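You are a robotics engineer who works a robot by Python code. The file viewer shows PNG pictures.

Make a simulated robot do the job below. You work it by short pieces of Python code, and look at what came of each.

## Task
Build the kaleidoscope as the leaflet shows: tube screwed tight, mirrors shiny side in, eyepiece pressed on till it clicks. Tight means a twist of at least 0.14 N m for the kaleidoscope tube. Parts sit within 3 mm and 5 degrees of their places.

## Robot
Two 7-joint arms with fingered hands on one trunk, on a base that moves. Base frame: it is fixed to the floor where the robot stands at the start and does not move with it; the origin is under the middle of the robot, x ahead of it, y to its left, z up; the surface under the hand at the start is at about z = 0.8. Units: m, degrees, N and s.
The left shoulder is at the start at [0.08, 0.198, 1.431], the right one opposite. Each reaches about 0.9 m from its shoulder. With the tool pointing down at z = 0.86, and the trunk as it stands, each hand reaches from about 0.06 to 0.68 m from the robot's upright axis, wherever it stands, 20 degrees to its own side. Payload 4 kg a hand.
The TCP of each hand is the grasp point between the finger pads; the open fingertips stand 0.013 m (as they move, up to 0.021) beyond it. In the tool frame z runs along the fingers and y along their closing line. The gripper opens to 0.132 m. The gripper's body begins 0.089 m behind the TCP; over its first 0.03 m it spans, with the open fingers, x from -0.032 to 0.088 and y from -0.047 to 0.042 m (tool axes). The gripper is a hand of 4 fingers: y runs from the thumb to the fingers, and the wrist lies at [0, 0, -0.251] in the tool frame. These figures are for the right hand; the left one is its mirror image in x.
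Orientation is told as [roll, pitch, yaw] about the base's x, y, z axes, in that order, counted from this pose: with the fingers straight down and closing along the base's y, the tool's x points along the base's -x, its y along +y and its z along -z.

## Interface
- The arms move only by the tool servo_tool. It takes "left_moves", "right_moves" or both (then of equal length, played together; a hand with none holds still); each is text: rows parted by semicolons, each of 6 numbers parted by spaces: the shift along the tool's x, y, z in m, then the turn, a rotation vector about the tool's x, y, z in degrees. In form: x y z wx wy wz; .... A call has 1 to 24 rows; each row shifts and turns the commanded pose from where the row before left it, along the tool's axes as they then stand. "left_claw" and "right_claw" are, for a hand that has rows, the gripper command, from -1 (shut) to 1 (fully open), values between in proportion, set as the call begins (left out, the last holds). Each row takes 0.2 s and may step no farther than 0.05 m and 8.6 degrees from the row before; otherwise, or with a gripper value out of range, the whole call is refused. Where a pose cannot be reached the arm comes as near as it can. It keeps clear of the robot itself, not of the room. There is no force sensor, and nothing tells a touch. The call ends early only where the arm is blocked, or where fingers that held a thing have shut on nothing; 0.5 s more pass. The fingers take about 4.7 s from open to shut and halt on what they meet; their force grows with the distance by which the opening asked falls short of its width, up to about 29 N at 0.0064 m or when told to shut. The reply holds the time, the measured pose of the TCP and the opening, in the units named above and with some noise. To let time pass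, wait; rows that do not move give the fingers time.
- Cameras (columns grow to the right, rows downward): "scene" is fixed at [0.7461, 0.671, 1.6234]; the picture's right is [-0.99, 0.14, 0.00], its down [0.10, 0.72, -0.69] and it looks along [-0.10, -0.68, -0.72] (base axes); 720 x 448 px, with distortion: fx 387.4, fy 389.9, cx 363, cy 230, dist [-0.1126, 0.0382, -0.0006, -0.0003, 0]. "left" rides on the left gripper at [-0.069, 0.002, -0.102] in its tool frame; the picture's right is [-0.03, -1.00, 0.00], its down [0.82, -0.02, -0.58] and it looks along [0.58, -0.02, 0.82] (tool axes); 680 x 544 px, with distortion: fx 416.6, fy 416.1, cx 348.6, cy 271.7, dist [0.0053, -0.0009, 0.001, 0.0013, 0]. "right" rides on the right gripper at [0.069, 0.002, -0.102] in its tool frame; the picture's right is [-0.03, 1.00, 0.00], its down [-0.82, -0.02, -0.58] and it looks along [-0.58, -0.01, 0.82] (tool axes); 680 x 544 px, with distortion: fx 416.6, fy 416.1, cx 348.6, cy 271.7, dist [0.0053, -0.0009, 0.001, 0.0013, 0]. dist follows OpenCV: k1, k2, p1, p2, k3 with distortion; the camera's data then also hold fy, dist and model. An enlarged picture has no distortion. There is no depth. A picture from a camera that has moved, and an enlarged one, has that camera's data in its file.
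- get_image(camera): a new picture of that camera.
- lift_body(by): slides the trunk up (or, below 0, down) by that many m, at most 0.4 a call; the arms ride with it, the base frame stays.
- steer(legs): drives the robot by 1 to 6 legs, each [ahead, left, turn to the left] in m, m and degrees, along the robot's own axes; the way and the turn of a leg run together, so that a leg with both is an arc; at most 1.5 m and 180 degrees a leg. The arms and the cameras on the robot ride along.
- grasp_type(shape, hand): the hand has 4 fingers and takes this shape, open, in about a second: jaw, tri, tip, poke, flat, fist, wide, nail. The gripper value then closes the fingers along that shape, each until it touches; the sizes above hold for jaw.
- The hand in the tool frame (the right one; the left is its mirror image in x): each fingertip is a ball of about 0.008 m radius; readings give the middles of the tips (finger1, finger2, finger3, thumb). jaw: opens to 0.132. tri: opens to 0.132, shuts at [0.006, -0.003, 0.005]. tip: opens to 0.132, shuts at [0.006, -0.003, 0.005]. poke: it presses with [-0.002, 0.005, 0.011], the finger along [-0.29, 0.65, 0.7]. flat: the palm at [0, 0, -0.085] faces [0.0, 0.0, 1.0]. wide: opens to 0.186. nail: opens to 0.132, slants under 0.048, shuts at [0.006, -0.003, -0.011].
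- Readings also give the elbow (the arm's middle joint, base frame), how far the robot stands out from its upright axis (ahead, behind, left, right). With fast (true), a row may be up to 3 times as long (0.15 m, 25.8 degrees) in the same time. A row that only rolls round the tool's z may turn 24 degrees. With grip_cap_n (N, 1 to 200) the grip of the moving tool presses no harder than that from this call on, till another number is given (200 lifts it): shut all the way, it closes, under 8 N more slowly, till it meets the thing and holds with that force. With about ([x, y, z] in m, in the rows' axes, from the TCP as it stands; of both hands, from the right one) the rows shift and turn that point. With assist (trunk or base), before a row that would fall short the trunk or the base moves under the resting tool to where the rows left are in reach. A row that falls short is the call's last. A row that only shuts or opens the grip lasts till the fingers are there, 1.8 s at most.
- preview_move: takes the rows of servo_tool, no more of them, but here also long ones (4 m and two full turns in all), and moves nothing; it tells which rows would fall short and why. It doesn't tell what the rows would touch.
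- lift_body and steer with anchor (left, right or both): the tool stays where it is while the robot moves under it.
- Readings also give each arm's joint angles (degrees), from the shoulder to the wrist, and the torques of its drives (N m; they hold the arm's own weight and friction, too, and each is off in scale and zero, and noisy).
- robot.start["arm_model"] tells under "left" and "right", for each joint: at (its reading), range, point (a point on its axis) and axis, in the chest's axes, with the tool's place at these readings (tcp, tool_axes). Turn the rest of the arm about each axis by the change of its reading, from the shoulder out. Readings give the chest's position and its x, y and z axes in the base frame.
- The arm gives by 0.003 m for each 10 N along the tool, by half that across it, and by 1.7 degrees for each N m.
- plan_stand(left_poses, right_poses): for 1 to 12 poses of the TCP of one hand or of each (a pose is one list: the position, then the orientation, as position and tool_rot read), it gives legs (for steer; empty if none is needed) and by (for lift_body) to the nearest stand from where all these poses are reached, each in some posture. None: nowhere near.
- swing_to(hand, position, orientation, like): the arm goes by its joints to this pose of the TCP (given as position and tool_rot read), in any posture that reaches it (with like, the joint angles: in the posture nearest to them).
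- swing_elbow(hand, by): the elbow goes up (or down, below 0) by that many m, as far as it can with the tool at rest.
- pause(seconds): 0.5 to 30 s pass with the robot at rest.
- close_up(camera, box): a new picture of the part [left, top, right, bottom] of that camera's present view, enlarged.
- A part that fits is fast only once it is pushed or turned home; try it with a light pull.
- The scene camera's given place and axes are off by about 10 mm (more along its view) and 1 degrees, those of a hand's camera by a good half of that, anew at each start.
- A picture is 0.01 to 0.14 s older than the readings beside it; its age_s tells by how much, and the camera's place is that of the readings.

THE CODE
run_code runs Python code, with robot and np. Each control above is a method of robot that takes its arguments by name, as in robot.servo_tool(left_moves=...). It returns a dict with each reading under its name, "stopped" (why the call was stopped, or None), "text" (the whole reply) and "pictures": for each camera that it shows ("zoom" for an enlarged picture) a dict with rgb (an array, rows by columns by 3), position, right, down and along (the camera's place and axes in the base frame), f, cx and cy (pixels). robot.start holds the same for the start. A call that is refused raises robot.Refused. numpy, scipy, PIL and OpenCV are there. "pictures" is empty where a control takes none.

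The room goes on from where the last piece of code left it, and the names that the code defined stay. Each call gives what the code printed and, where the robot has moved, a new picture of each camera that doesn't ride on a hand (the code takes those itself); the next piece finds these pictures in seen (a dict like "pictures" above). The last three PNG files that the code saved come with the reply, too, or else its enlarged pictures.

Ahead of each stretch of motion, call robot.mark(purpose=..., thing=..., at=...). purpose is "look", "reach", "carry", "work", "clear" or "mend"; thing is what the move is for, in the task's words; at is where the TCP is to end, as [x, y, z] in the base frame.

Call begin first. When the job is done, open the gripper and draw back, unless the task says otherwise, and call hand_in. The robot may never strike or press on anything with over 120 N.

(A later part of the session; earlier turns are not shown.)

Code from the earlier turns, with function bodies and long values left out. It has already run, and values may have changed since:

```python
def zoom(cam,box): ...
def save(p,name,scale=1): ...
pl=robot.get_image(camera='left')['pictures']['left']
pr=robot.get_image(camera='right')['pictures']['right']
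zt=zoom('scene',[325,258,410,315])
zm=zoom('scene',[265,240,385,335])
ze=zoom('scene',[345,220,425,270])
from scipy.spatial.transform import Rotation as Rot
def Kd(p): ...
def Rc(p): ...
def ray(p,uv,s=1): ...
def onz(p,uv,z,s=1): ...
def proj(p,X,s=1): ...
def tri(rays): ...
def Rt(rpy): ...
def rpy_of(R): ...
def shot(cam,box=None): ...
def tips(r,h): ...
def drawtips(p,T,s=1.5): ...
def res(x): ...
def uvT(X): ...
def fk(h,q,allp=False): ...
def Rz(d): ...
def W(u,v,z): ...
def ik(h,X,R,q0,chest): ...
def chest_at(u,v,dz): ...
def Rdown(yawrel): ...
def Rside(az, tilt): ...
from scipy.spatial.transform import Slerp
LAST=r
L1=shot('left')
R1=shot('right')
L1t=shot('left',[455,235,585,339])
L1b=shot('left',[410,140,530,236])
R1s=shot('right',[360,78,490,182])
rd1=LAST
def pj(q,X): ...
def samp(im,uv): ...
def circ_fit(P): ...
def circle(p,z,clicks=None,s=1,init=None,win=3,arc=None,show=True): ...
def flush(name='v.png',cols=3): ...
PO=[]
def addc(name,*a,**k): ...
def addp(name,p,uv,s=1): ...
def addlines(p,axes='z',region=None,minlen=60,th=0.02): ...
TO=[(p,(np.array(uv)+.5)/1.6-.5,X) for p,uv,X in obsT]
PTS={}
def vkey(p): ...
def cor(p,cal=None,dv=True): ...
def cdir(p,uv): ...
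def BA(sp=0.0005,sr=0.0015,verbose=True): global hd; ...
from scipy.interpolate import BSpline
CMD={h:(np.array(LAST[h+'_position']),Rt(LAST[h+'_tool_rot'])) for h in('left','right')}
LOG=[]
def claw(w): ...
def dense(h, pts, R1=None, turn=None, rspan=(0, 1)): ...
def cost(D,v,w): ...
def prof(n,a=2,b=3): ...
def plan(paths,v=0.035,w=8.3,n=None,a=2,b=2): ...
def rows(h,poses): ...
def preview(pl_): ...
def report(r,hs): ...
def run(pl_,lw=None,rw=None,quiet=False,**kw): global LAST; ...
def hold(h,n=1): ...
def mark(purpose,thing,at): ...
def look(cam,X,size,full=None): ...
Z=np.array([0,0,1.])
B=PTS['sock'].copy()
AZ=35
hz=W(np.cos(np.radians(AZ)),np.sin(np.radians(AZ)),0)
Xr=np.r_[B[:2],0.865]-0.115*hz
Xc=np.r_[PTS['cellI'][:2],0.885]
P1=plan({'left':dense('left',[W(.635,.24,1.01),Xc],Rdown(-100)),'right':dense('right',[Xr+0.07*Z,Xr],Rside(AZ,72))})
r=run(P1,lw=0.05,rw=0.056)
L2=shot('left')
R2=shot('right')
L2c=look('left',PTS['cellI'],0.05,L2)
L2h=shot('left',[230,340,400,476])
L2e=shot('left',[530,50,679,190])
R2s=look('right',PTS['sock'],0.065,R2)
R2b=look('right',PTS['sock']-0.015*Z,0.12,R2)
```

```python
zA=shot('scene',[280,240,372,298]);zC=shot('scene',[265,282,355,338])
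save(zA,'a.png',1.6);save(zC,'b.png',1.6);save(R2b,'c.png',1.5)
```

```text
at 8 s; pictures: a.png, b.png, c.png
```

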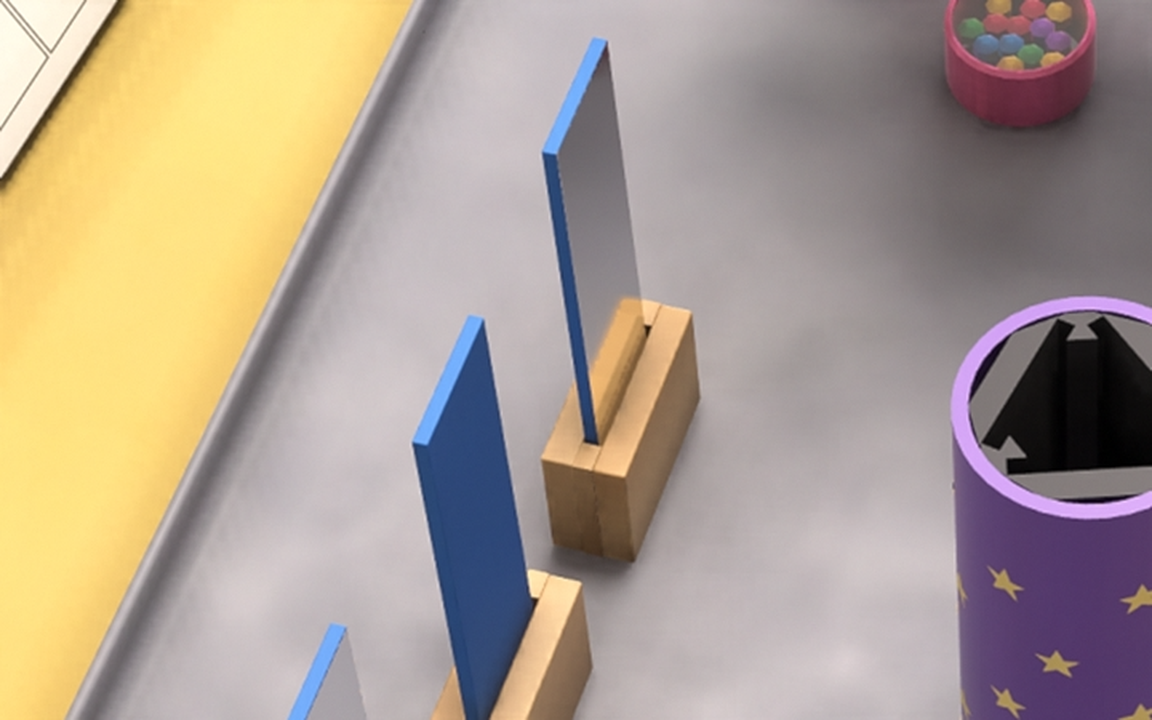

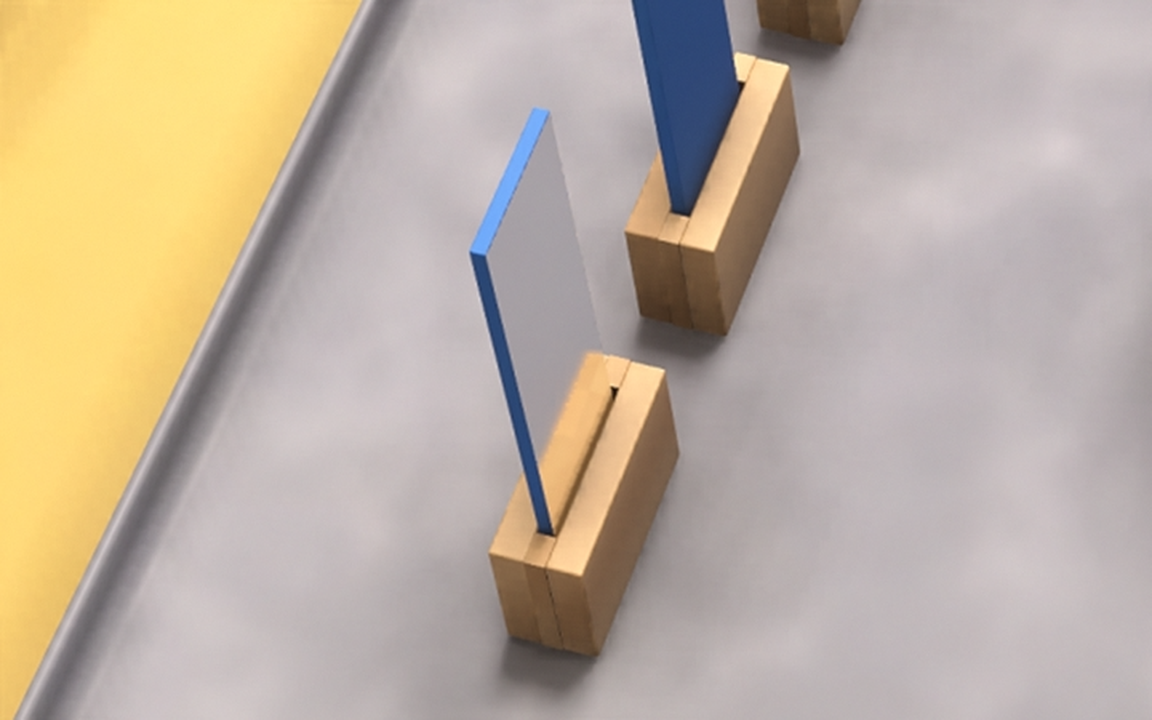

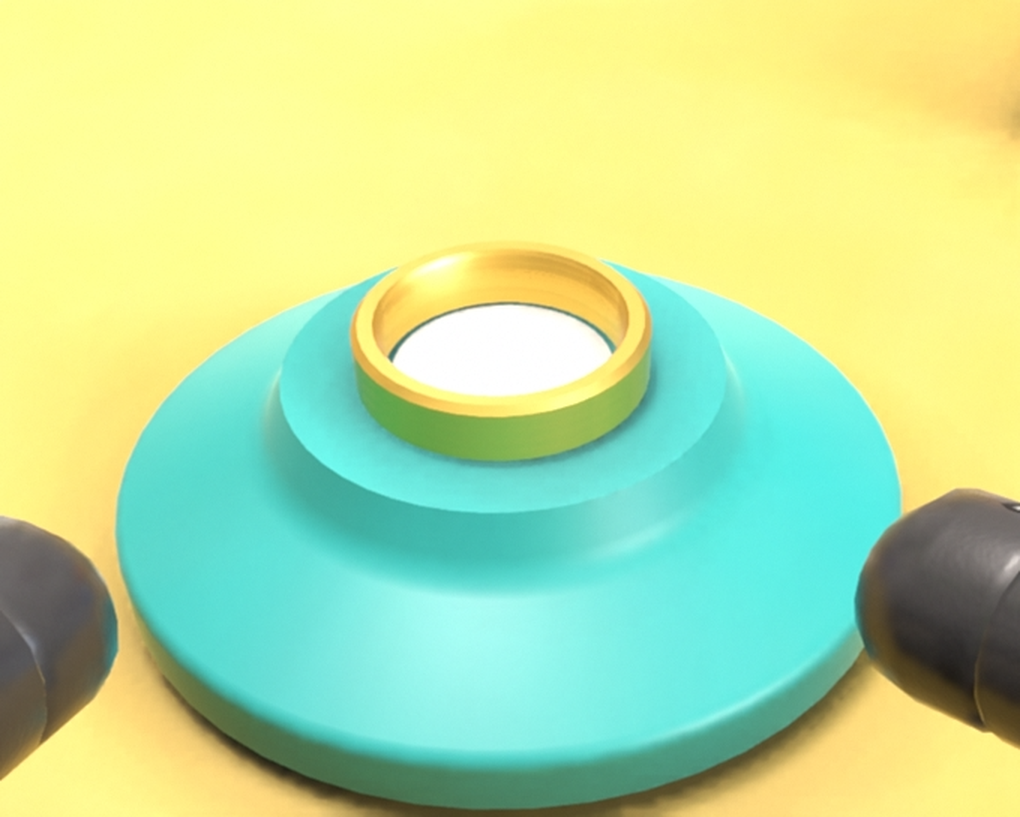

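```python
PO[:]=[o for o in PO if o[1] is not zm]
for n,uv in dict(An=(549.5,153),Af=(600,39.5),Bn=(420,444),Bf=(477,317.5),hA1=(542,460),hA2=(626,476),hA3=(691,310),hB3=(582,582)).items(): addp(n,zA,uv,1.6)
for n,uv in dict(Cn=(478,253.5),Cf=(541,109.5),hB1=(625,233),hB2=(714,251),hC1=(489,553),hC2=(583,575)).items(): addp(n,zC,uv,1.6)
for n,uv in dict(hA3=(430,304),hA2=(518,582),hB3=(566,722)).items(): addp(n,L2h,uv,1.5)
for n in ('An','Af','hA2'): PTS.pop(n)
addc('cellI',L2c,0.82,[(286,480),(785,480),(530,262),(535,716)],1.5,win=2)
addc('cup',L2e,0.844,[(628,500),(785,645),(1000,126),(720,272),(1000,567)],1.5)
addc('eyeT',L2e,0.836,[(360,485),(630,768),(640,10),(900,703),(430,255)],1.5)
addc('step',R2s,0.83,[(115,530),(892,510),(500,754),(200,385),(820,383)],1.5)
addc('floor',R2s,0.83,[(510,391),(313,488),(693,473),(400,413),(610,410)],1.5,win=2)
addc('sock',R2s,0.838,[(248,430),(751,420),(500,568),(330,535),(680,520)],1.5,win=2)
flush()
print(addlines(L2,'uv',minlen=100),addlines(R2,'v',minlen=100))
BA()
```

```text
cellI left [ 0.6752 -0.0296  0.82  ] 0.0156 172
cup left [ 0.5632 -0.0067  0.844 ] 0.0144 113
eyeT left [ 0.5631 -0.0067  0.836 ] 0.02585 92
step right [ 0.4232 -0.3705  0.83  ] 0.03188 150
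floor right [ 0.4235 -0.3705  0.83  ] 0.01603 87
sock right [ 0.4232 -0.3705  0.838 ] 0.02001 144
6 1
scene [-0.54 -0.78 -0.23] [-10.9   1.    6. ] sd [0.03 0.04 0.04] [0.9 0.7 1.3]
left [0.03 0.33 0.37] [-0.4 -0.2  2.9] sd [0.08 0.08 0.08] [0.6 1.  0.7]
right [-0.46  0.4   0.23] [2.2 2.1 0.9] sd [0.1  0.1  0.09] [0.5 0.7 1.4]
room yaw -22.683309734751216 rms [0.25, 0.29, 1.12, 0.49]
bad [] []
view rms [0.053 0.007 0.033] [0.04 0.05 0.1 ]
Af [0.7651 0.029  0.8999] [0.6949 0.3213] [ 1.1 66.3 74.8] 0
An [0.7769 0.0571 0.8999] [0.695  0.3518] [ 2.3 64.6 76.3] 0
Bf [0.7916 0.1172 0.927 ] [0.6855 0.4129] [0.5 0.9 1.6] 0
Bn [0.8032 0.1446 0.9273] [0.6856 0.4427] [0.5 0.8 1.5] 0
Cf [0.8187 0.1815 0.9274] [0.6857 0.4827] [0.5 0.7 1.5] 0
Cn [0.8301 0.2089 0.9274] [0.6858 0.5123] [0.6 0.7 1.4] 0
cellI [ 0.6736 -0.0314  0.8245] [0.6338 0.2303] [0.4 0.7 1.2] 0.01508
cup [ 0.5625 -0.006   0.8423] [0.5214 0.2109] [0.4 0.7 1.1] 0.01447
eyeT [ 0.5625 -0.0061  0.8343] [0.5215 0.2109] [0.4 0.7 1.1] 0.02598
floor [ 0.424  -0.3709  0.8301] [ 0.5341 -0.1791] [0.5 0.4 0.6] 0.01601
hA1 [0.7853 0.0834 0.8363] [0.6927 0.3793] [0.5 1.1 2. ] 0
hA2 [0.7689 0.0896 0.8364] [0.6752 0.3787] [0.5 0.7 1.2] 0
hA3 [0.752  0.0497 0.8363] [0.675  0.3353] [0.5 0.7 1.2] 0
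hB1 [0.8124 0.1481 0.8367] [0.6928 0.4495] [0.5 0.8 1.8] 0
hB2 [0.7961 0.1549 0.8374] [0.6751 0.4494] [0.5 0.8 1.8] 0
hB3 [0.7791 0.114  0.836 ] [0.6752 0.4051] [0.5 0.7 1.2] 0
hC1 [0.8394 0.2124 0.8373] [0.693  0.5192] [0.6 0.7 1.7] 0
hC2 [0.8231 0.2193 0.8376] [0.6752 0.5192] [0.6 0.7 1.6] 0
sock [ 0.424  -0.3709  0.8379] [ 0.5341 -0.1791] [0.5 0.4 0.6] 0.02004
step [ 0.424  -0.3709  0.8299] [ 0.5341 -0.1791] [0.5 0.4 0.6] 0.03191
tubeO [0.6849 0.1599 0.9372] [0.5706 0.4113] [0.5 0.7 1.3] 0.02428
at 8 s; pictures: v.png
```

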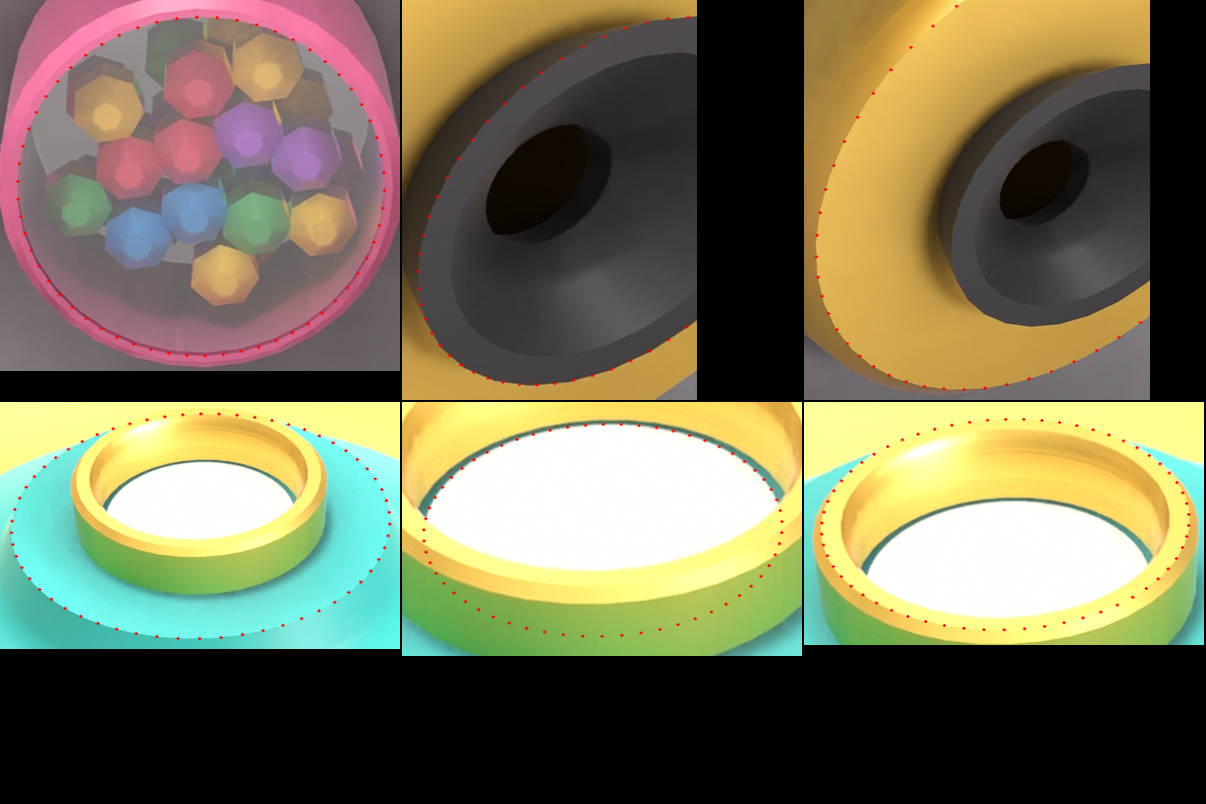

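```python
def oncyl(p,uv,C,r,s=1,far=False):
    o,v=ray(cor(p),uv,s);d=o[:2]-C[:2];a=v[:2]@v[:2];b=2*d@v[:2];c=d@d-r*r
    t=(-b+(1 if far else -1)*np.sqrt(b*b-4*a*c))/2/a;return o+t*v
def raxis(p,uv,C,s=1):
    o,v=ray(cor(p),uv,s);d=C[:2]-o[:2];t=d@v[:2]/(v[:2]@v[:2]);X=o+t*v;return round(float(np.linalg.norm(X[:2]-C[:2])),5),round(X[2],4)
C=PTS['cellI'];print('cell r',raxis(L2c,(259,485),C,1.5),raxis(L2c,(811,485),C,1.5),'bottom',oncyl(L2c,(535,136),C,.0165,1.5),oncyl(zA,(1020,125),C,.0165,1.6))
C=PTS['tubeO'];print('tube ring r',raxis(zt,(441,590),C,1.6),raxis(zt,(701,590),C,1.6),'bottom',oncyl(zt,(571,706),C,.025,1.6),oncyl(zt,(571,670),C,.025,1.6))
C=PTS['eyeT'];print('eye r',raxis(ze,(686,400),C,1.6),raxis(ze,(981,400),C,1.6),'bottom',oncyl(ze,(835,522),C,.0282,1.6),oncyl(L2e,(180,208),C,.0282,1.5))
C=PTS['sock'];print('sock r',raxis(R2s,(239,450),C,1.5),raxis(R2s,(763,450),C,1.5),'inner',np.linalg.norm(onz(cor(R2s),(510,387),.83,1.5)[:2]-C[:2]),np.linalg.norm(onz(cor(R1s),(692,405),.83,1.5)[:2]-C[:2]))
print('base r',raxis(R2b,(116,530),C,1.5),raxis(R2b,(901,490),C,1.5),'rim top',oncyl(R2b,(510,765),C,.06,1.5),'rim bottom',oncyl(R2b,(510,808),C,.06,1.5),'cone top',oncyl(R2b,(505,595),C,.035,1.5),raxis(R2b,(262,430),C,1.5))
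for p in (L2,R2):
    h=p['cam']; R=Rt(LAST[h+'_tool_rot']); print(R.T@(p['position']-LAST[h+'_position']), (R.T@Rc(p)).T.ravel())
    R=CMD[h][1]; print('  cmd',R.T@(p['position']-CMD[h][0]), (R.T@Rc(p)).T.ravel())
save(drawtips(cor(L2),tips(LAST,'left'),2),'a.png');save(L1b,'b.png',1.5)
```

```text
cell r (0.0165, np.float64(0.8291)) (0.01647, np.float64(0.8306)) bottom [ 0.6649 -0.0454  0.8065] [ 0.6758 -0.0151  0.8074]
tube ring r (0.02493, np.float64(0.8104)) (0.02518, np.float64(0.8107)) bottom [0.6883 0.1847 0.8078] [0.6883 0.1847 0.8206]
eye r (0.02761, np.float64(0.8059)) (0.02817, np.float64(0.8152)) bottom [0.5673 0.0217 0.8069] [ 0.5847 -0.0234  0.8068]
sock r (0.02094, np.float64(0.8372)) (0.0212, np.float64(0.8354)) inner 0.016902813689411333 0.017174490427553306
base r (0.05879, np.float64(0.8183)) (0.05874, np.float64(0.8198)) rim top [ 0.3655 -0.3839  0.8118] rim bottom [ 0.3654 -0.3836  0.8033] cone top [ 0.3898 -0.3782  0.8186] (0.03533, np.float64(0.8259))
[-0.0724  0.0003 -0.1024] [-0.0241 -0.9997 -0.0002  0.8155 -0.0196 -0.5784  0.5783 -0.0141  0.8157]
  cmd [-0.0723  0.0009 -0.1029] [-0.0283 -0.9996 -0.0037  0.8164 -0.021  -0.5771  0.5768 -0.0194  0.8167]
[ 0.0676  0.0024 -0.1025] [-0.0246  0.9997 -0.0007 -0.8158 -0.0205 -0.5779 -0.5778 -0.0136  0.8161]
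  cmd [ 0.0679  0.0015 -0.1049] [-0.0249  0.9997  0.0001 -0.8168 -0.0203 -0.5765 -0.5763 -0.0144  0.8171]
at 8 s; pictures: a.png, b.png
```

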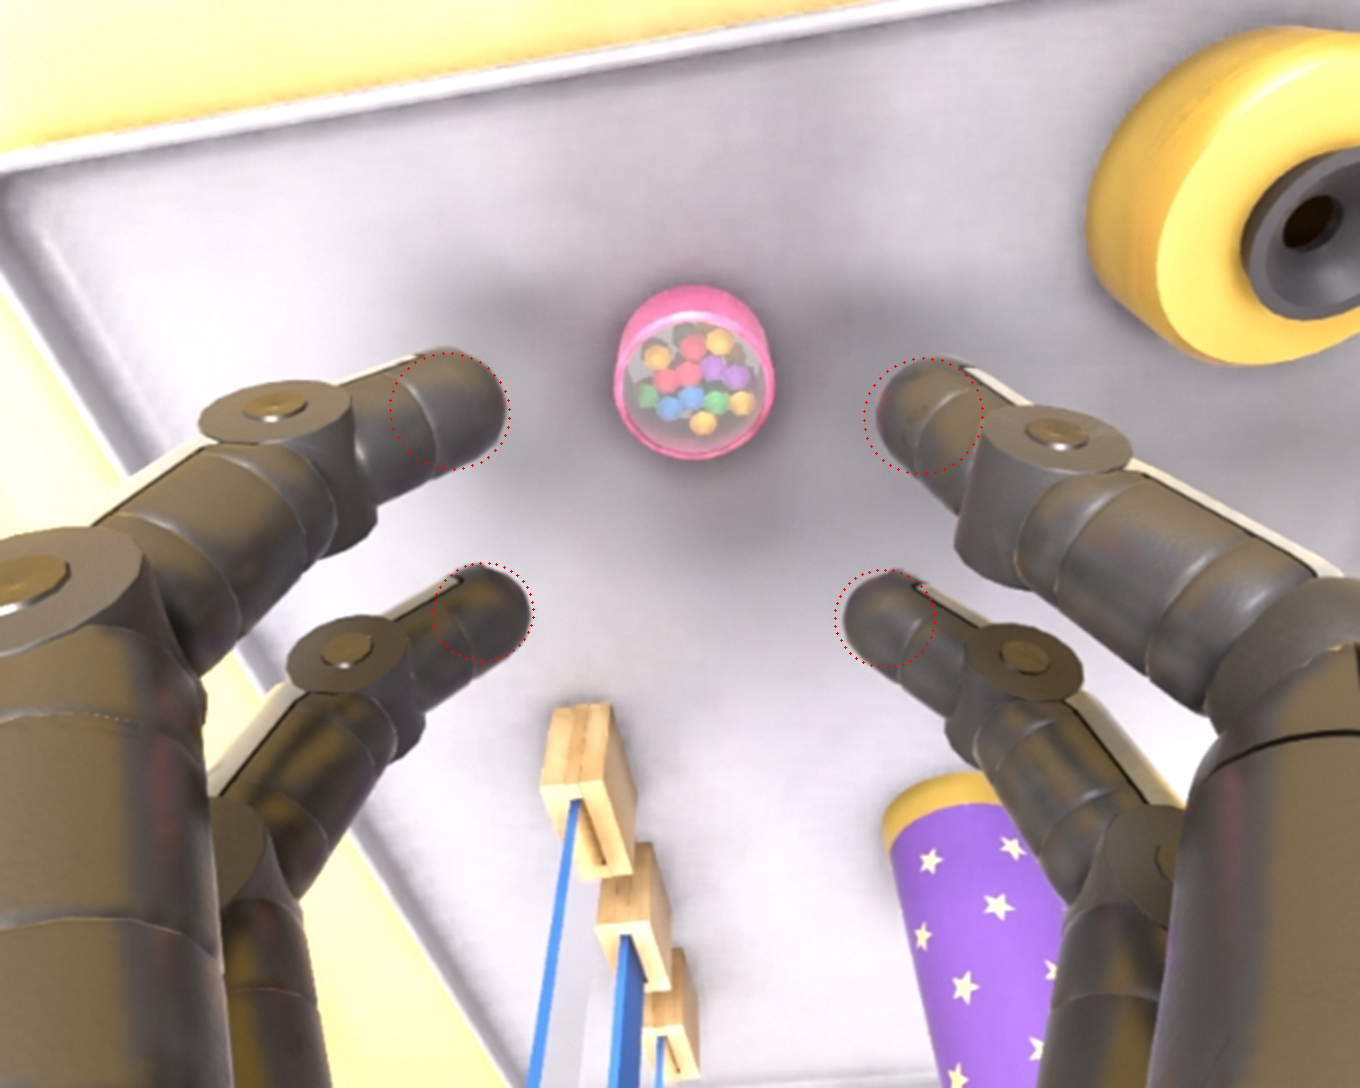

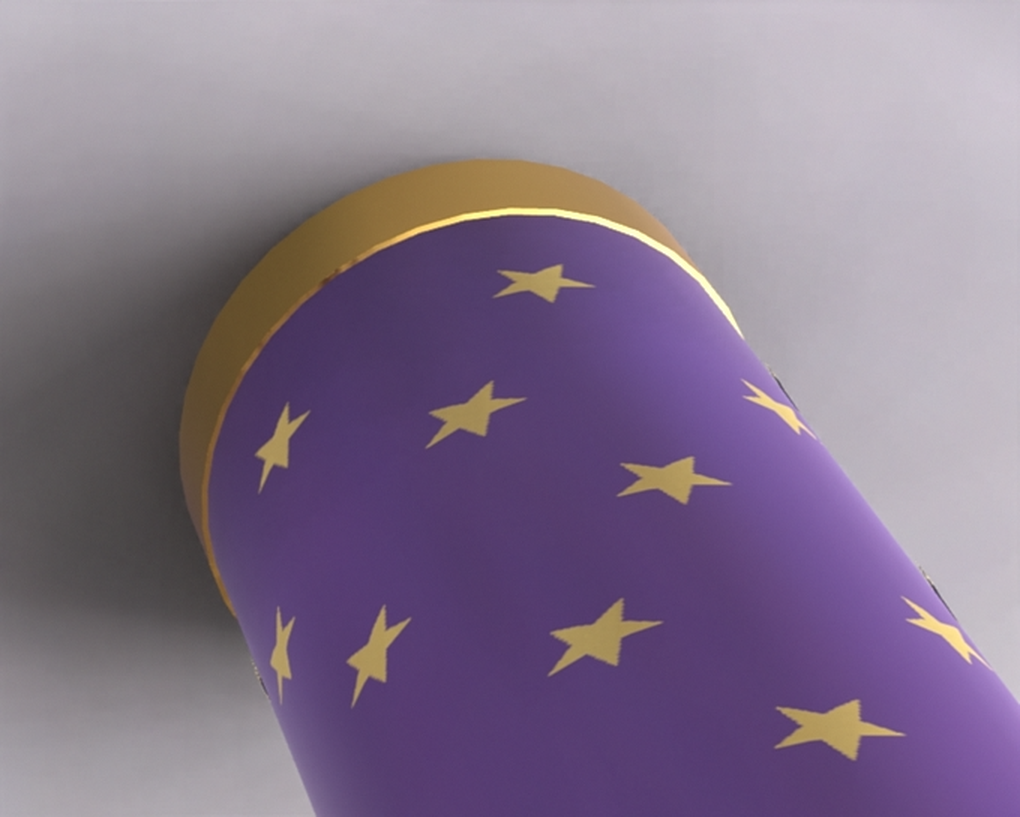

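```python
for p in (L2,L2c,L2h,shot('left'),L1,L1t,L1b,R2,R2s,shot('right')): print(p['position'],p['right'],p['along'],p['age_s'])
print(LAST['text'])
r=robot.preview_move(left_moves='0 0 0 0 0 0',right_moves='0 0 0 0 0 0');print(r['text']);print(tips(LAST,'left'));print(tips(LAST,'right'))
save(drawtips(cor(L1),tips(rd1,'left'),1.5),'a.png');save(drawtips(cor(R2),tips(LAST,'right'),1.5),'b.png')
```

```text
[ 0.635  -0.0969  0.9879] [-0.857   0.5153  0.0037] [ 0.2948  0.4961 -0.8167] 0.115
[ 0.635  -0.0969  0.9879] [-0.857   0.5153  0.0037] [ 0.2948  0.4961 -0.8167] 0.115
[ 0.635  -0.0969  0.9879] [-0.857   0.5153  0.0037] [ 0.2948  0.4961 -0.8167] 0.115
[ 0.635  -0.0969  0.9879] [-0.857   0.5153  0.0037] [ 0.2948  0.4961 -0.8167] 0.115
[0.8473 0.1954 1.1161] [-0.3663 -0.9305  0.0029] [-0.5384  0.2095 -0.8162] 0.101
[0.8473 0.1954 1.1161] [-0.3663 -0.9305  0.0029] [-0.5384  0.2095 -0.8162] 0.101
[0.8473 0.1954 1.1161] [-0.3663 -0.9305  0.0029] [-0.5384  0.2095 -0.8162] 0.101
[ 0.2353 -0.4143  0.962 ] [ 0.2065 -0.9782 -0.0237] [ 0.582   0.1423 -0.8006] 0.122
[ 0.2353 -0.4143  0.962 ] [ 0.2065 -0.9782 -0.0237] [ 0.582   0.1423 -0.8006] 0.122
[ 0.2353 -0.4143  0.962 ] [ 0.2065 -0.9782 -0.0237] [ 0.582   0.1423 -0.8006] 0.122
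clock: 7.6
left_position: [0.6731, -0.0356, 0.8854]
left_tool_rot: [-0.2, -0.1, -122.4]
left_grip_width: 0.0505
left_shape: jaw
left_fingertips: [[-0.0179, 0.0332, 0.0061], [0.0179, 0.033, 0.0055], [0.018, -0.0328, 0.0052], [-0.0185, -0.0327, 0.0058]]
left_joint angles: [0.5, 13.1, 1.9, 84.7, 136.7, 124.0, 126.7]
left_joint torques: [0.31, 11.27, 11.39, 9.09, 0.11, -0.05, -0.01]
left_elbow: [0.3865, 0.0793, 1.1169]
right_position: [0.3098, -0.3954, 0.8662]
right_tool_rot: [-0.1, 72.1, -167.7]
right_grip_width: 0.056
right_shape: jaw
right_fingertips: [[0.0182, 0.0358, 0.0044], [-0.0182, 0.0361, 0.0049], [-0.018, -0.0367, 0.0055], [0.0182, -0.0353, 0.0055]]
right_joint angles: [81.0, -35.2, 52.1, 37.2, 102.7, -123.3, 0.2]
right_joint torques: [0.23, 2.56, 7.11, 4.36, 0.73, 0.01, -0.08]
right_elbow: [0.1301, -0.226, 1.1482]
left joints allow a turn about the tool's z of: [300.0, -40.0]
right joints allow a turn about the tool's z of: [180.0, -180.0]
trunk travel left (down, up): [-0.84, 0.0]
robot x, y, heading: [0.131, -0.0247, -23.1]
stands out: [0.575, 0.275, 0.275, 0.467]
chest position: [0.1295, -0.0256, 1.4381]
chest axes: [[0.9211, -0.3892, -0.0014], [0.3892, 0.9211, 0.0002], [0.0012, -0.0007, 1.0]]
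every row is in reach
left fingertips at the last pose, as now bent (base frame): [[0.689, -0.069, 0.88], [0.709, -0.039, 0.88], [0.653, -0.003, 0.88], [0.634, -0.034, 0.88]]
right fingertips at the last pose, as now bent (base frame): [[0.327, -0.428, 0.881], [0.316, -0.431, 0.847], [0.301, -0.36, 0.847], [0.312, -0.358, 0.881]]
[[ 0.6915 -0.0685  0.8792]
 [ 0.7105 -0.0382  0.8798]
 [ 0.655  -0.0028  0.8803]
 [ 0.6356 -0.0337  0.8797]]
[[ 0.327  -0.4283  0.8821]
 [ 0.3166 -0.4308  0.8474]
 [ 0.3016 -0.3596  0.8474]
 [ 0.3128 -0.3586  0.8818]]
at 8 s; pictures: scene, a.png, b.png
```

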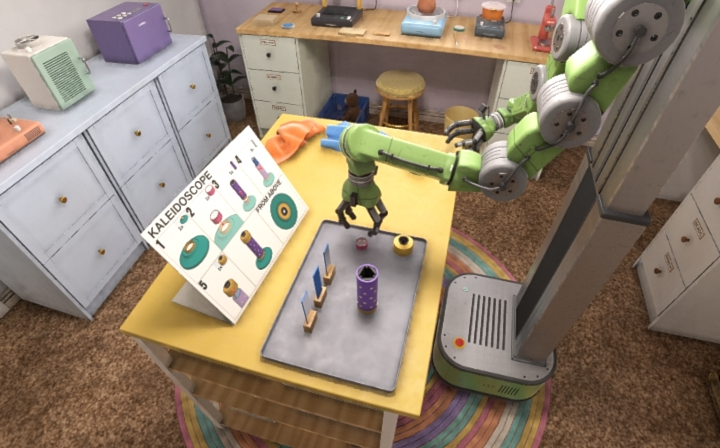

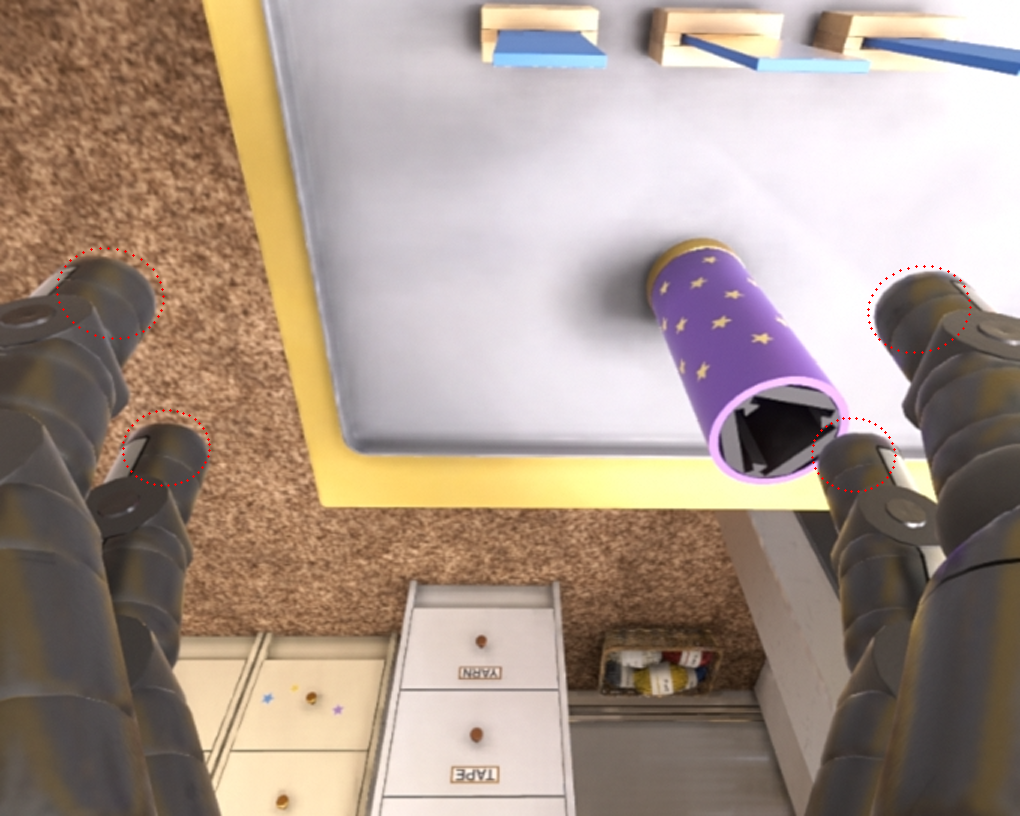

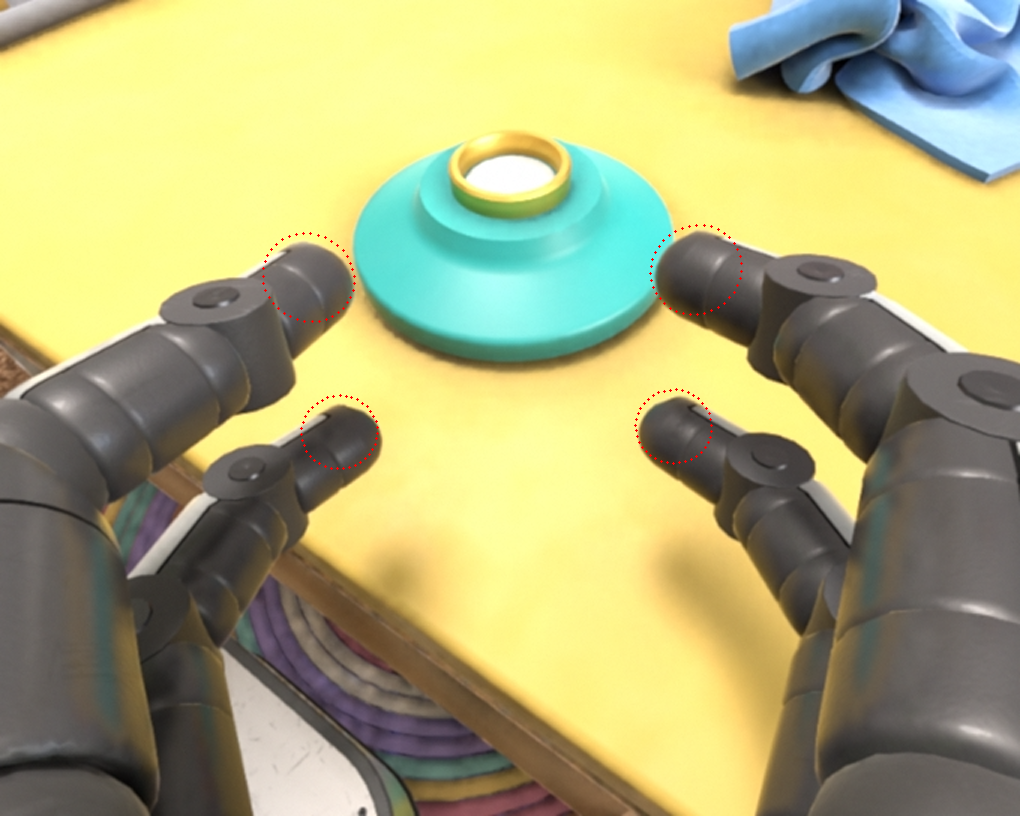

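```python
def mount(h):
    s=1 if h=='left' else -1
    M=np.array([[-0.0256,-s*0.9997,0],[s*0.817,-0.0209,-0.5763],[s*0.5761,-0.0148,0.8173]]).T
    U,_,Vt=np.linalg.svd(M);return np.array([-s*0.0693,0.0018,-0.102]),U@Vt
def toolof(p):
    m,M=mount(p['cam']);R=Rc(p)@M.T;return p['position']-R@m,R
def true(h): return toolof(shot(h))
def sync(h): CMD[h]=true(h);return CMD[h]
def tipsT(p,r):
    X,R=toolof(p);return X+np.array(r[p['cam']+'_fingertips'])@R.T
def nomtips(p):
    X,R=toolof(p);s=1 if p['cam']=='right' else -1
    return X+np.array([[s*.018,.074,.005],[-s*.018,.074,.005],[-s*.018,-.074,.005],[s*.018,-.074,.005]])@R.T
for p,r in ((pl,robot.start),(pr,robot.start),(L1,rd1),(R1,rd1),(L2,LAST),(R2,LAST)):
    X,R=toolof(p);print(X,((np.array(r[p['cam']+'_position'])-X)*1e3).round(1),rpy_of(R).round(2),r[p['cam']+'_tool_rot'])
newX=list(nomtips(pr))+list(nomtips(pl)[:2])+[nomtips(R1)[1],nomtips(R1)[0]]+list(nomtips(L1)[:3])
TO[:]=[(p,uv,X) for (p,uv,_),X in zip(TO,newX)]
def report(r,hs):
    for h in hs:
        p,R=true(h);LOG[-1]['cams'][h]=(p,R)
        print(h,'t',r['clock'],'pos',p,'err mm',((p-CMD[h][0])*1e3).round(1),'deg',np.degrees(Rot.from_matrix(R@CMD[h][1].T).as_rotvec()).round(2),'read-true',((r[h+'_position']-p)*1e3).round(1),'w',r[h+'_grip_width'],'\n   q',r[h+'_joint angles'],'tq',r[h+'_joint torques'],'trunk',r['trunk travel left (down, up)'])
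    if r['stopped']: print('STOPPED',r['stopped'],r['text'])
def look(cam,X,size,full=None):
    full=full or shot(cam);q=cor(full)
    c=pj(q,np.array(X,float));H,Wd=full['rgb'].shape[:2];d=(np.array(X)-q['position'])@q['along']
    hh=min(max(size/d*full['f'],H/6),H-2)/2;ww=hh*Wd/H;c=np.clip(c,[ww,hh],[Wd-1-ww,H-1-hh])
    return shot(cam,[c[0]-ww,c[1]-hh,c[0]+ww,c[1]+hh])
BA(sp=0.0002,sr=0.0005)
```

```text
[0.5016 0.4817 1.0147] [1.7 1.4 0.8] [0. 0. 0.] [-0.1, -0.2, 0.0]
[ 0.3794 -0.2548  1.012 ] [0.1 0.7 0.6] [-0.17 -0.19  0.06] [-0.1, -0.2, 0.1]
[0.7825 0.2206 1.0142] [ 0.9  0.8 -0.5] [ -0.16   0.1  -22.96] [0.0, 0.1, -23.0]
[ 0.3821 -0.4112  1.0116] [ 1.3  0.5 -0.9] [ -0.14  -0.06 -22.95] [-0.1, -0.1, -22.9]
[ 0.6704 -0.0372  0.886 ] [ 2.7  1.6 -0.6] [  -0.21    0.05 -122.49] [-0.2, -0.1, -122.4]
[ 0.3087 -0.3964  0.8645] [1.1 1.  1.7] [   0.12   71.98 -167.51] [-0.1, 72.1, -167.7]
scene [-0.54 -0.79 -0.23] [-10.3   0.5   7.1] sd [0.03 0.04 0.04] [0.7 0.6 1.3]
left [0.06 0.34 0.36] [0.  0.3 2.7] sd [0.06 0.05 0.05] [0.4 0.7 0.6]
right [-0.47  0.39  0.23] [2.2 1.9 1.1] sd [0.08 0.06 0.06] [0.3 0.5 0.8]
room yaw -22.684566267293107 rms [0.24, 0.31, 1.15, 0.29]
bad [] []
view rms [0.009 0.005 0.011] [0.01 0.02 0.01]
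Af [0.7645 0.0287 0.9002] [0.6945 0.3208] [ 1.  66.3 74.8] 0
An [0.7763 0.0568 0.9002] [0.6946 0.3513] [ 2.2 64.6 76.3] 0
Bf [0.7909 0.1171 0.9276] [0.6849 0.4126] [0.4 0.7 1.3] 0
Bn [0.8025 0.1445 0.9279] [0.6851 0.4423] [0.4 0.5 1.3] 0
Cf [0.818  0.1814 0.9281] [0.6851 0.4823] [0.4 0.4 1.2] 0
Cn [0.8295 0.2087 0.9281] [0.6852 0.5119] [0.4 0.4 1.1] 0
cellI [ 0.6732 -0.0311  0.8254] [0.6333 0.2304] [0.3 0.4 0.9] 0.01505
cup [ 0.5622 -0.0058  0.8432] [0.5211 0.2111] [0.3 0.4 0.9] 0.01444
eyeT [ 0.5622 -0.0058  0.8352] [0.5211 0.2111] [0.3 0.4 0.9] 0.02593
floor [ 0.4238 -0.3709  0.8304] [ 0.5339 -0.1792] [0.4 0.2 0.5] 0.01598
hA1 [0.7846 0.0835 0.8372] [0.692  0.3791] [0.4 0.8 1.7] 0
hA2 [0.7683 0.0896 0.8372] [0.6746 0.3785] [0.4 0.4 0.9] 0
hA3 [0.7514 0.0498 0.8371] [0.6744 0.3352] [0.4 0.4 0.9] 0
hB1 [0.8117 0.1481 0.8376] [0.6922 0.4491] [0.4 0.5 1.5] 0
hB2 [0.7954 0.1548 0.8383] [0.6745 0.4491] [0.4 0.5 1.5] 0
hB3 [0.7784 0.114  0.8369] [0.6746 0.4048] [0.5 0.4 0.9] 0
hC1 [0.8387 0.2122 0.8381] [0.6924 0.5187] [0.4 0.4 1.4] 0
hC2 [0.8224 0.2191 0.8385] [0.6746 0.5188] [0.4 0.4 1.3] 0
sock [ 0.4238 -0.3708  0.8381] [ 0.5339 -0.1791] [0.4 0.2 0.5] 0.02001
step [ 0.4238 -0.3709  0.8302] [ 0.5339 -0.1791] [0.4 0.2 0.5] 0.03186
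tubeO [0.6844 0.1598 0.9379] [0.5702 0.411 ] [0.4 0.4 1. ] 0.02423
at 8 s; pictures: none, as the robot has not moved
```

```python
sync('left');sync('right')
G=np.r_[PTS['cellI'][:2],0.8272]
mark('reach','bead cell',G)
r=run(plan({'left':dense('left',[G+0.03*Z,G],Rdown(-100))},v=0.016),lw=0.036)
L3=shot('left');save(L3,'l.png');L3c=look('left',PTS['cellI'],0.06,L3);save(L3c,'c.png',1.5)
save(look('scene',G,0.1),'s.png',1.3)
```

```text
left t 9.3 pos [ 0.6734 -0.0304  0.825 ] err mm [ 0.2  0.8 -2.2] deg [-0.27 -0.2   0.25] read-true [-0.1  0.9  1.9] w 0.0361 
   q [1.7, 15.8, -3.3, 76.4, 146.0, 107.5, 134.5] tq [0.0, 10.75, 11.22, 9.25, 0.19, -0.13, 0.01] trunk [-0.84, 0.0]
at 9 s; pictures: scene, l.png, c.png, s.png
```

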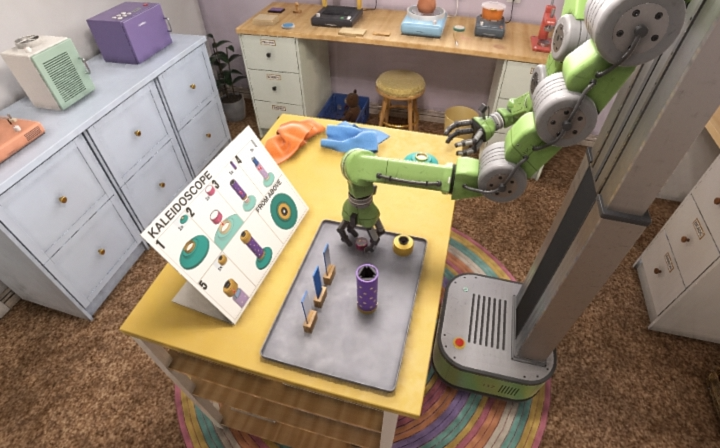

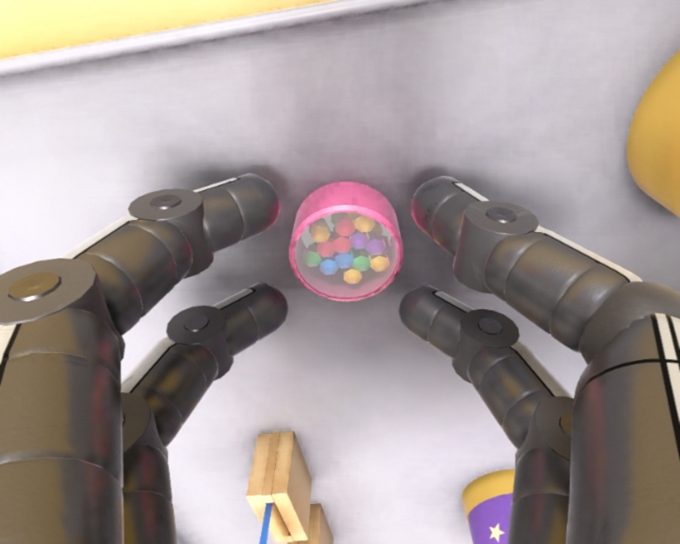

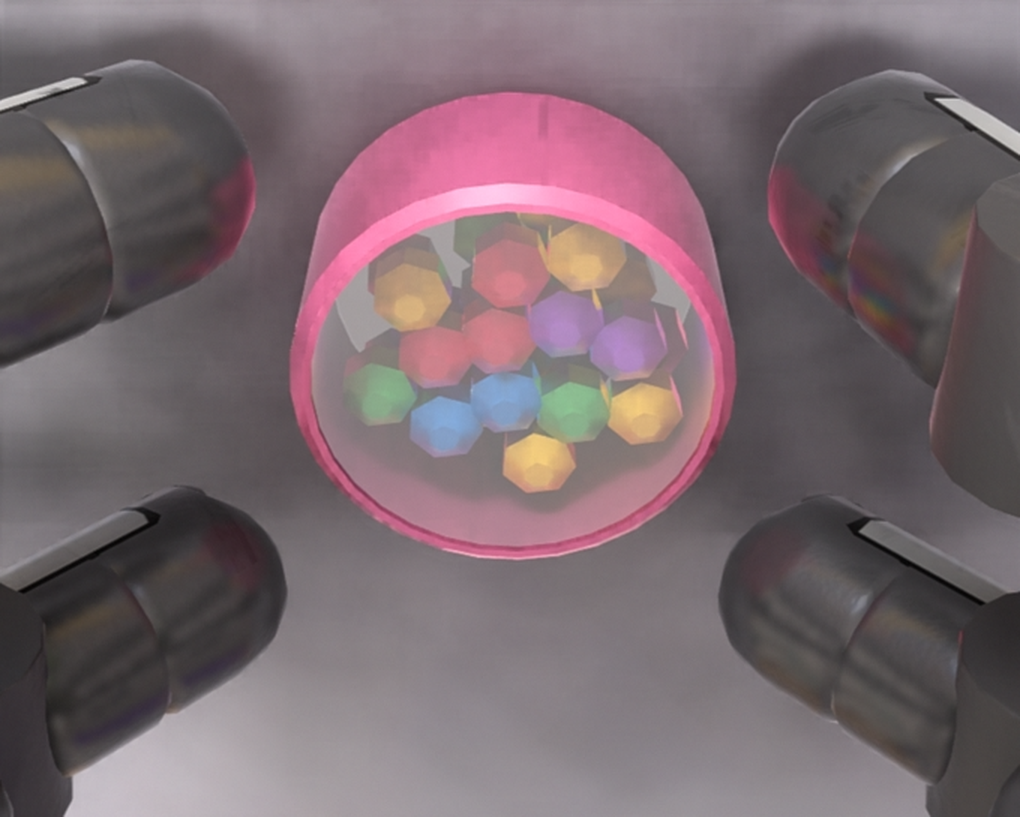

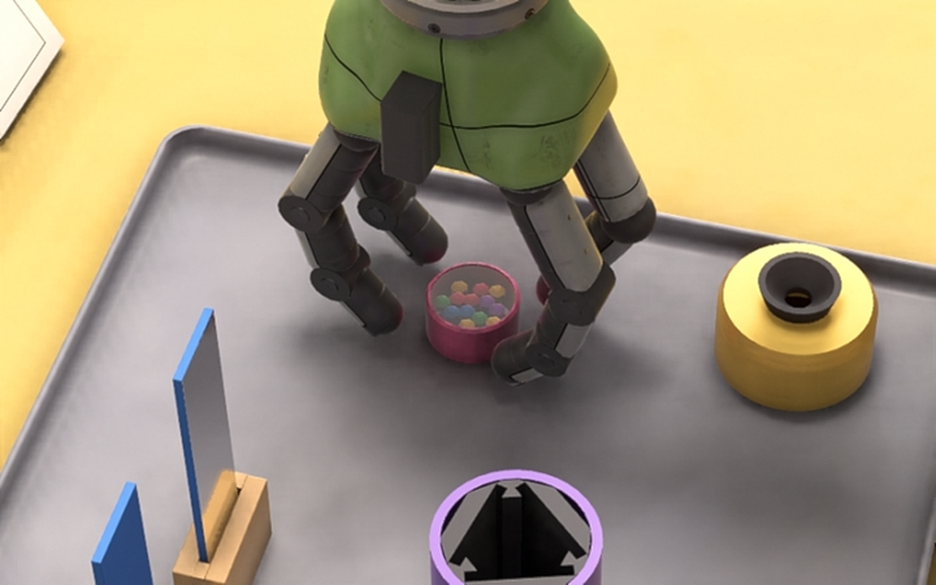

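```python
import re,ast
def cmdpose(h):
    t=robot.preview_move(**{h+'_moves':'0 0 0 0 0 0'})['text']
    return np.array(ast.literal_eval(re.search(r'\[\[.*\]\]',t).group(0)))
print(cmdpose('left').mean(0),tipsT(L3,LAST).mean(0))
addc('cellI',L3c,PTS['cellI'][2],[(312,370),(716,370),(512,210),(512,545)],1.5,win=2,show=False)
p,R=CMD['left']
r=run({'left':[(p+np.array([-0.0002,-0.0005,0.002]),R)]*4},lw=0,grip_cap_n=8)
print(r['left_fingertips'])
L4=shot('left');L4c=look('left',PTS['cellI'],0.06,L4);save(L4c,'c.png',1.5)
print(cmdpose('left').mean(0),tipsT(L4,LAST).mean(0))
save(look('scene',G,0.1),'s.png',1.3)
```

```text
[ 0.6743 -0.0305  0.8212] [ 0.6731 -0.0301  0.82  ]
cellI left [ 0.6722 -0.0325  0.8254] 0.01454 159
left t 10.6 pos [ 0.6738 -0.0318  0.8275] err mm [ 0.8 -0.1 -1.7] deg [-0.23 -0.19  0.04] read-true [0.3 1.5 0.9] w 0.0106 
   q [1.6, 15.6, -3.1, 76.9, 145.7, 108.1, 134.3] tq [0.29, 10.94, 10.46, 8.41, 0.15, -0.12, -0.01] trunk [-0.84, 0.0]
[[-0.0175, 0.0139, 0.0054], [0.0177, 0.0155, 0.005], [0.0184, -0.0124, 0.0066], [-0.0187, -0.0145, 0.0052]]
[ 0.6748 -0.0315  0.8227] [ 0.6743 -0.0321  0.8219]
at 11 s; pictures: scene, c.png, s.png
```

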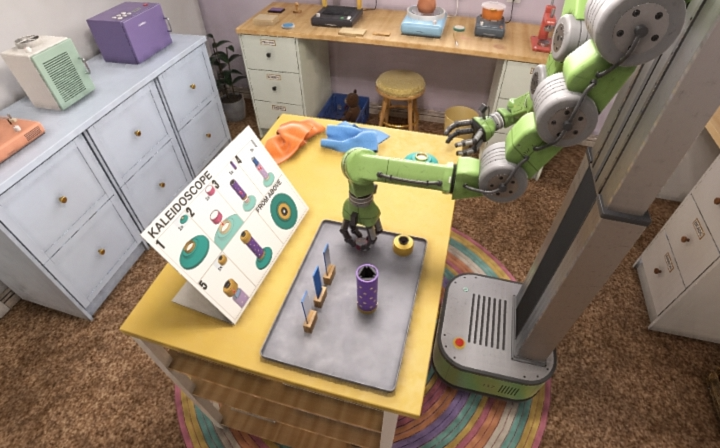

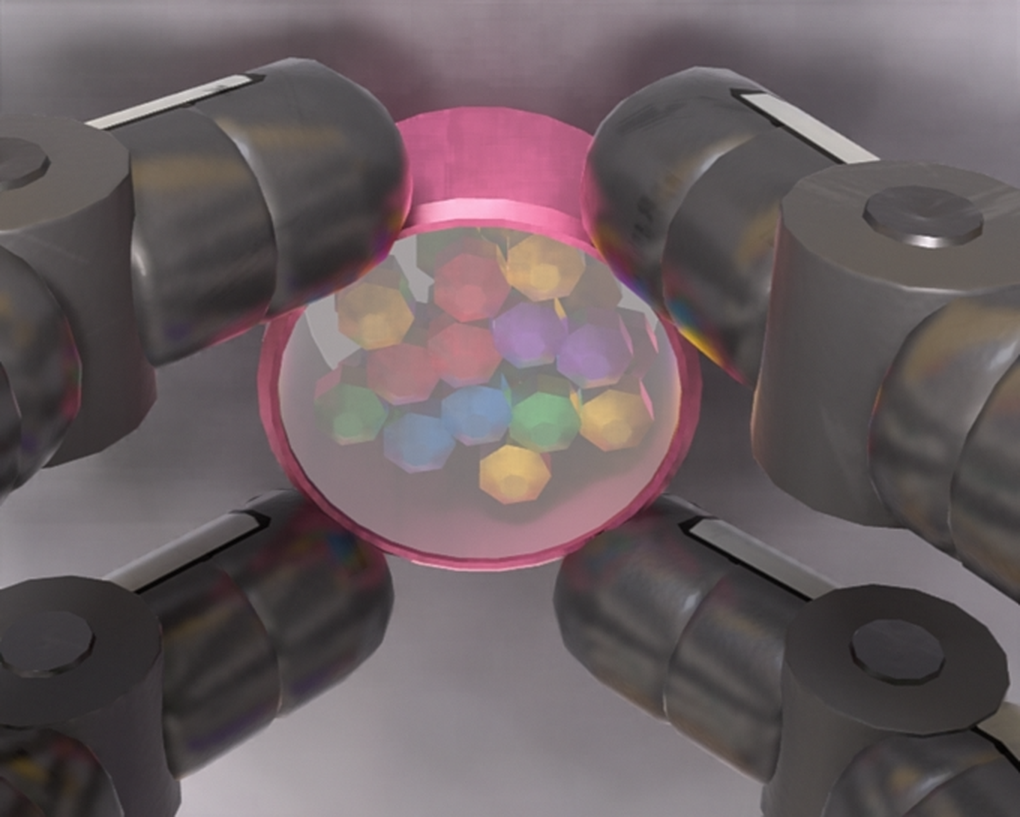

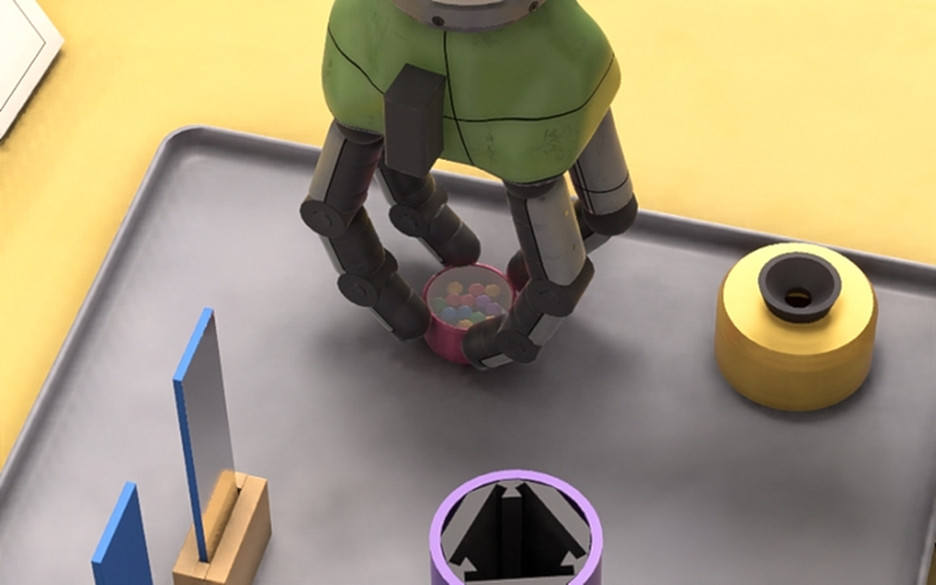

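```python
z=PTS['cellI'][2]
for p,cl in ((L4c,[(280,385),(682,385),(480,221),(480,557)]),(L3c,[(312,370),(716,370),(512,210),(512,545)]),(L2c,[(286,480),(785,480),(530,262),(535,716)])):
    c=circle(p,z,cl,1.5,win=2);print(c['C'],c['r'],c['n'],p['f'],p['age_s'],cor(p)['position'])
flush()
L4h=shot('left',[215,420,370,543]);save(L4h,'a.png',1.5)
print(pj(cor(L4h),PTS['hA3'])*1.5,pj(cor(L3),PTS['hA3']),pj(cor(L4),PTS['hA3']))
save(np.hstack([L3['rgb'][420:543,215:370],L4['rgb'][420:543,215:370]]),'b.png',4)
```

```text
[ 0.6747 -0.033   0.8254] 0.014672948296459798 127 1106.9 0.101 [ 0.6385 -0.0891  0.9276]
[ 0.6722 -0.0325  0.8254] 0.014535796548298155 159 1085.5 0.117 [ 0.6383 -0.0878  0.9251]
[ 0.6732 -0.0311  0.8254] 0.015051415417208778 169 1919.8 0.115 [ 0.6359 -0.0953  0.9859]
[492.0861 486.8603] [285.3798 498.2149] [289.7923 493.275 ]
at 11 s; pictures: v.png, a.png, b.png
```

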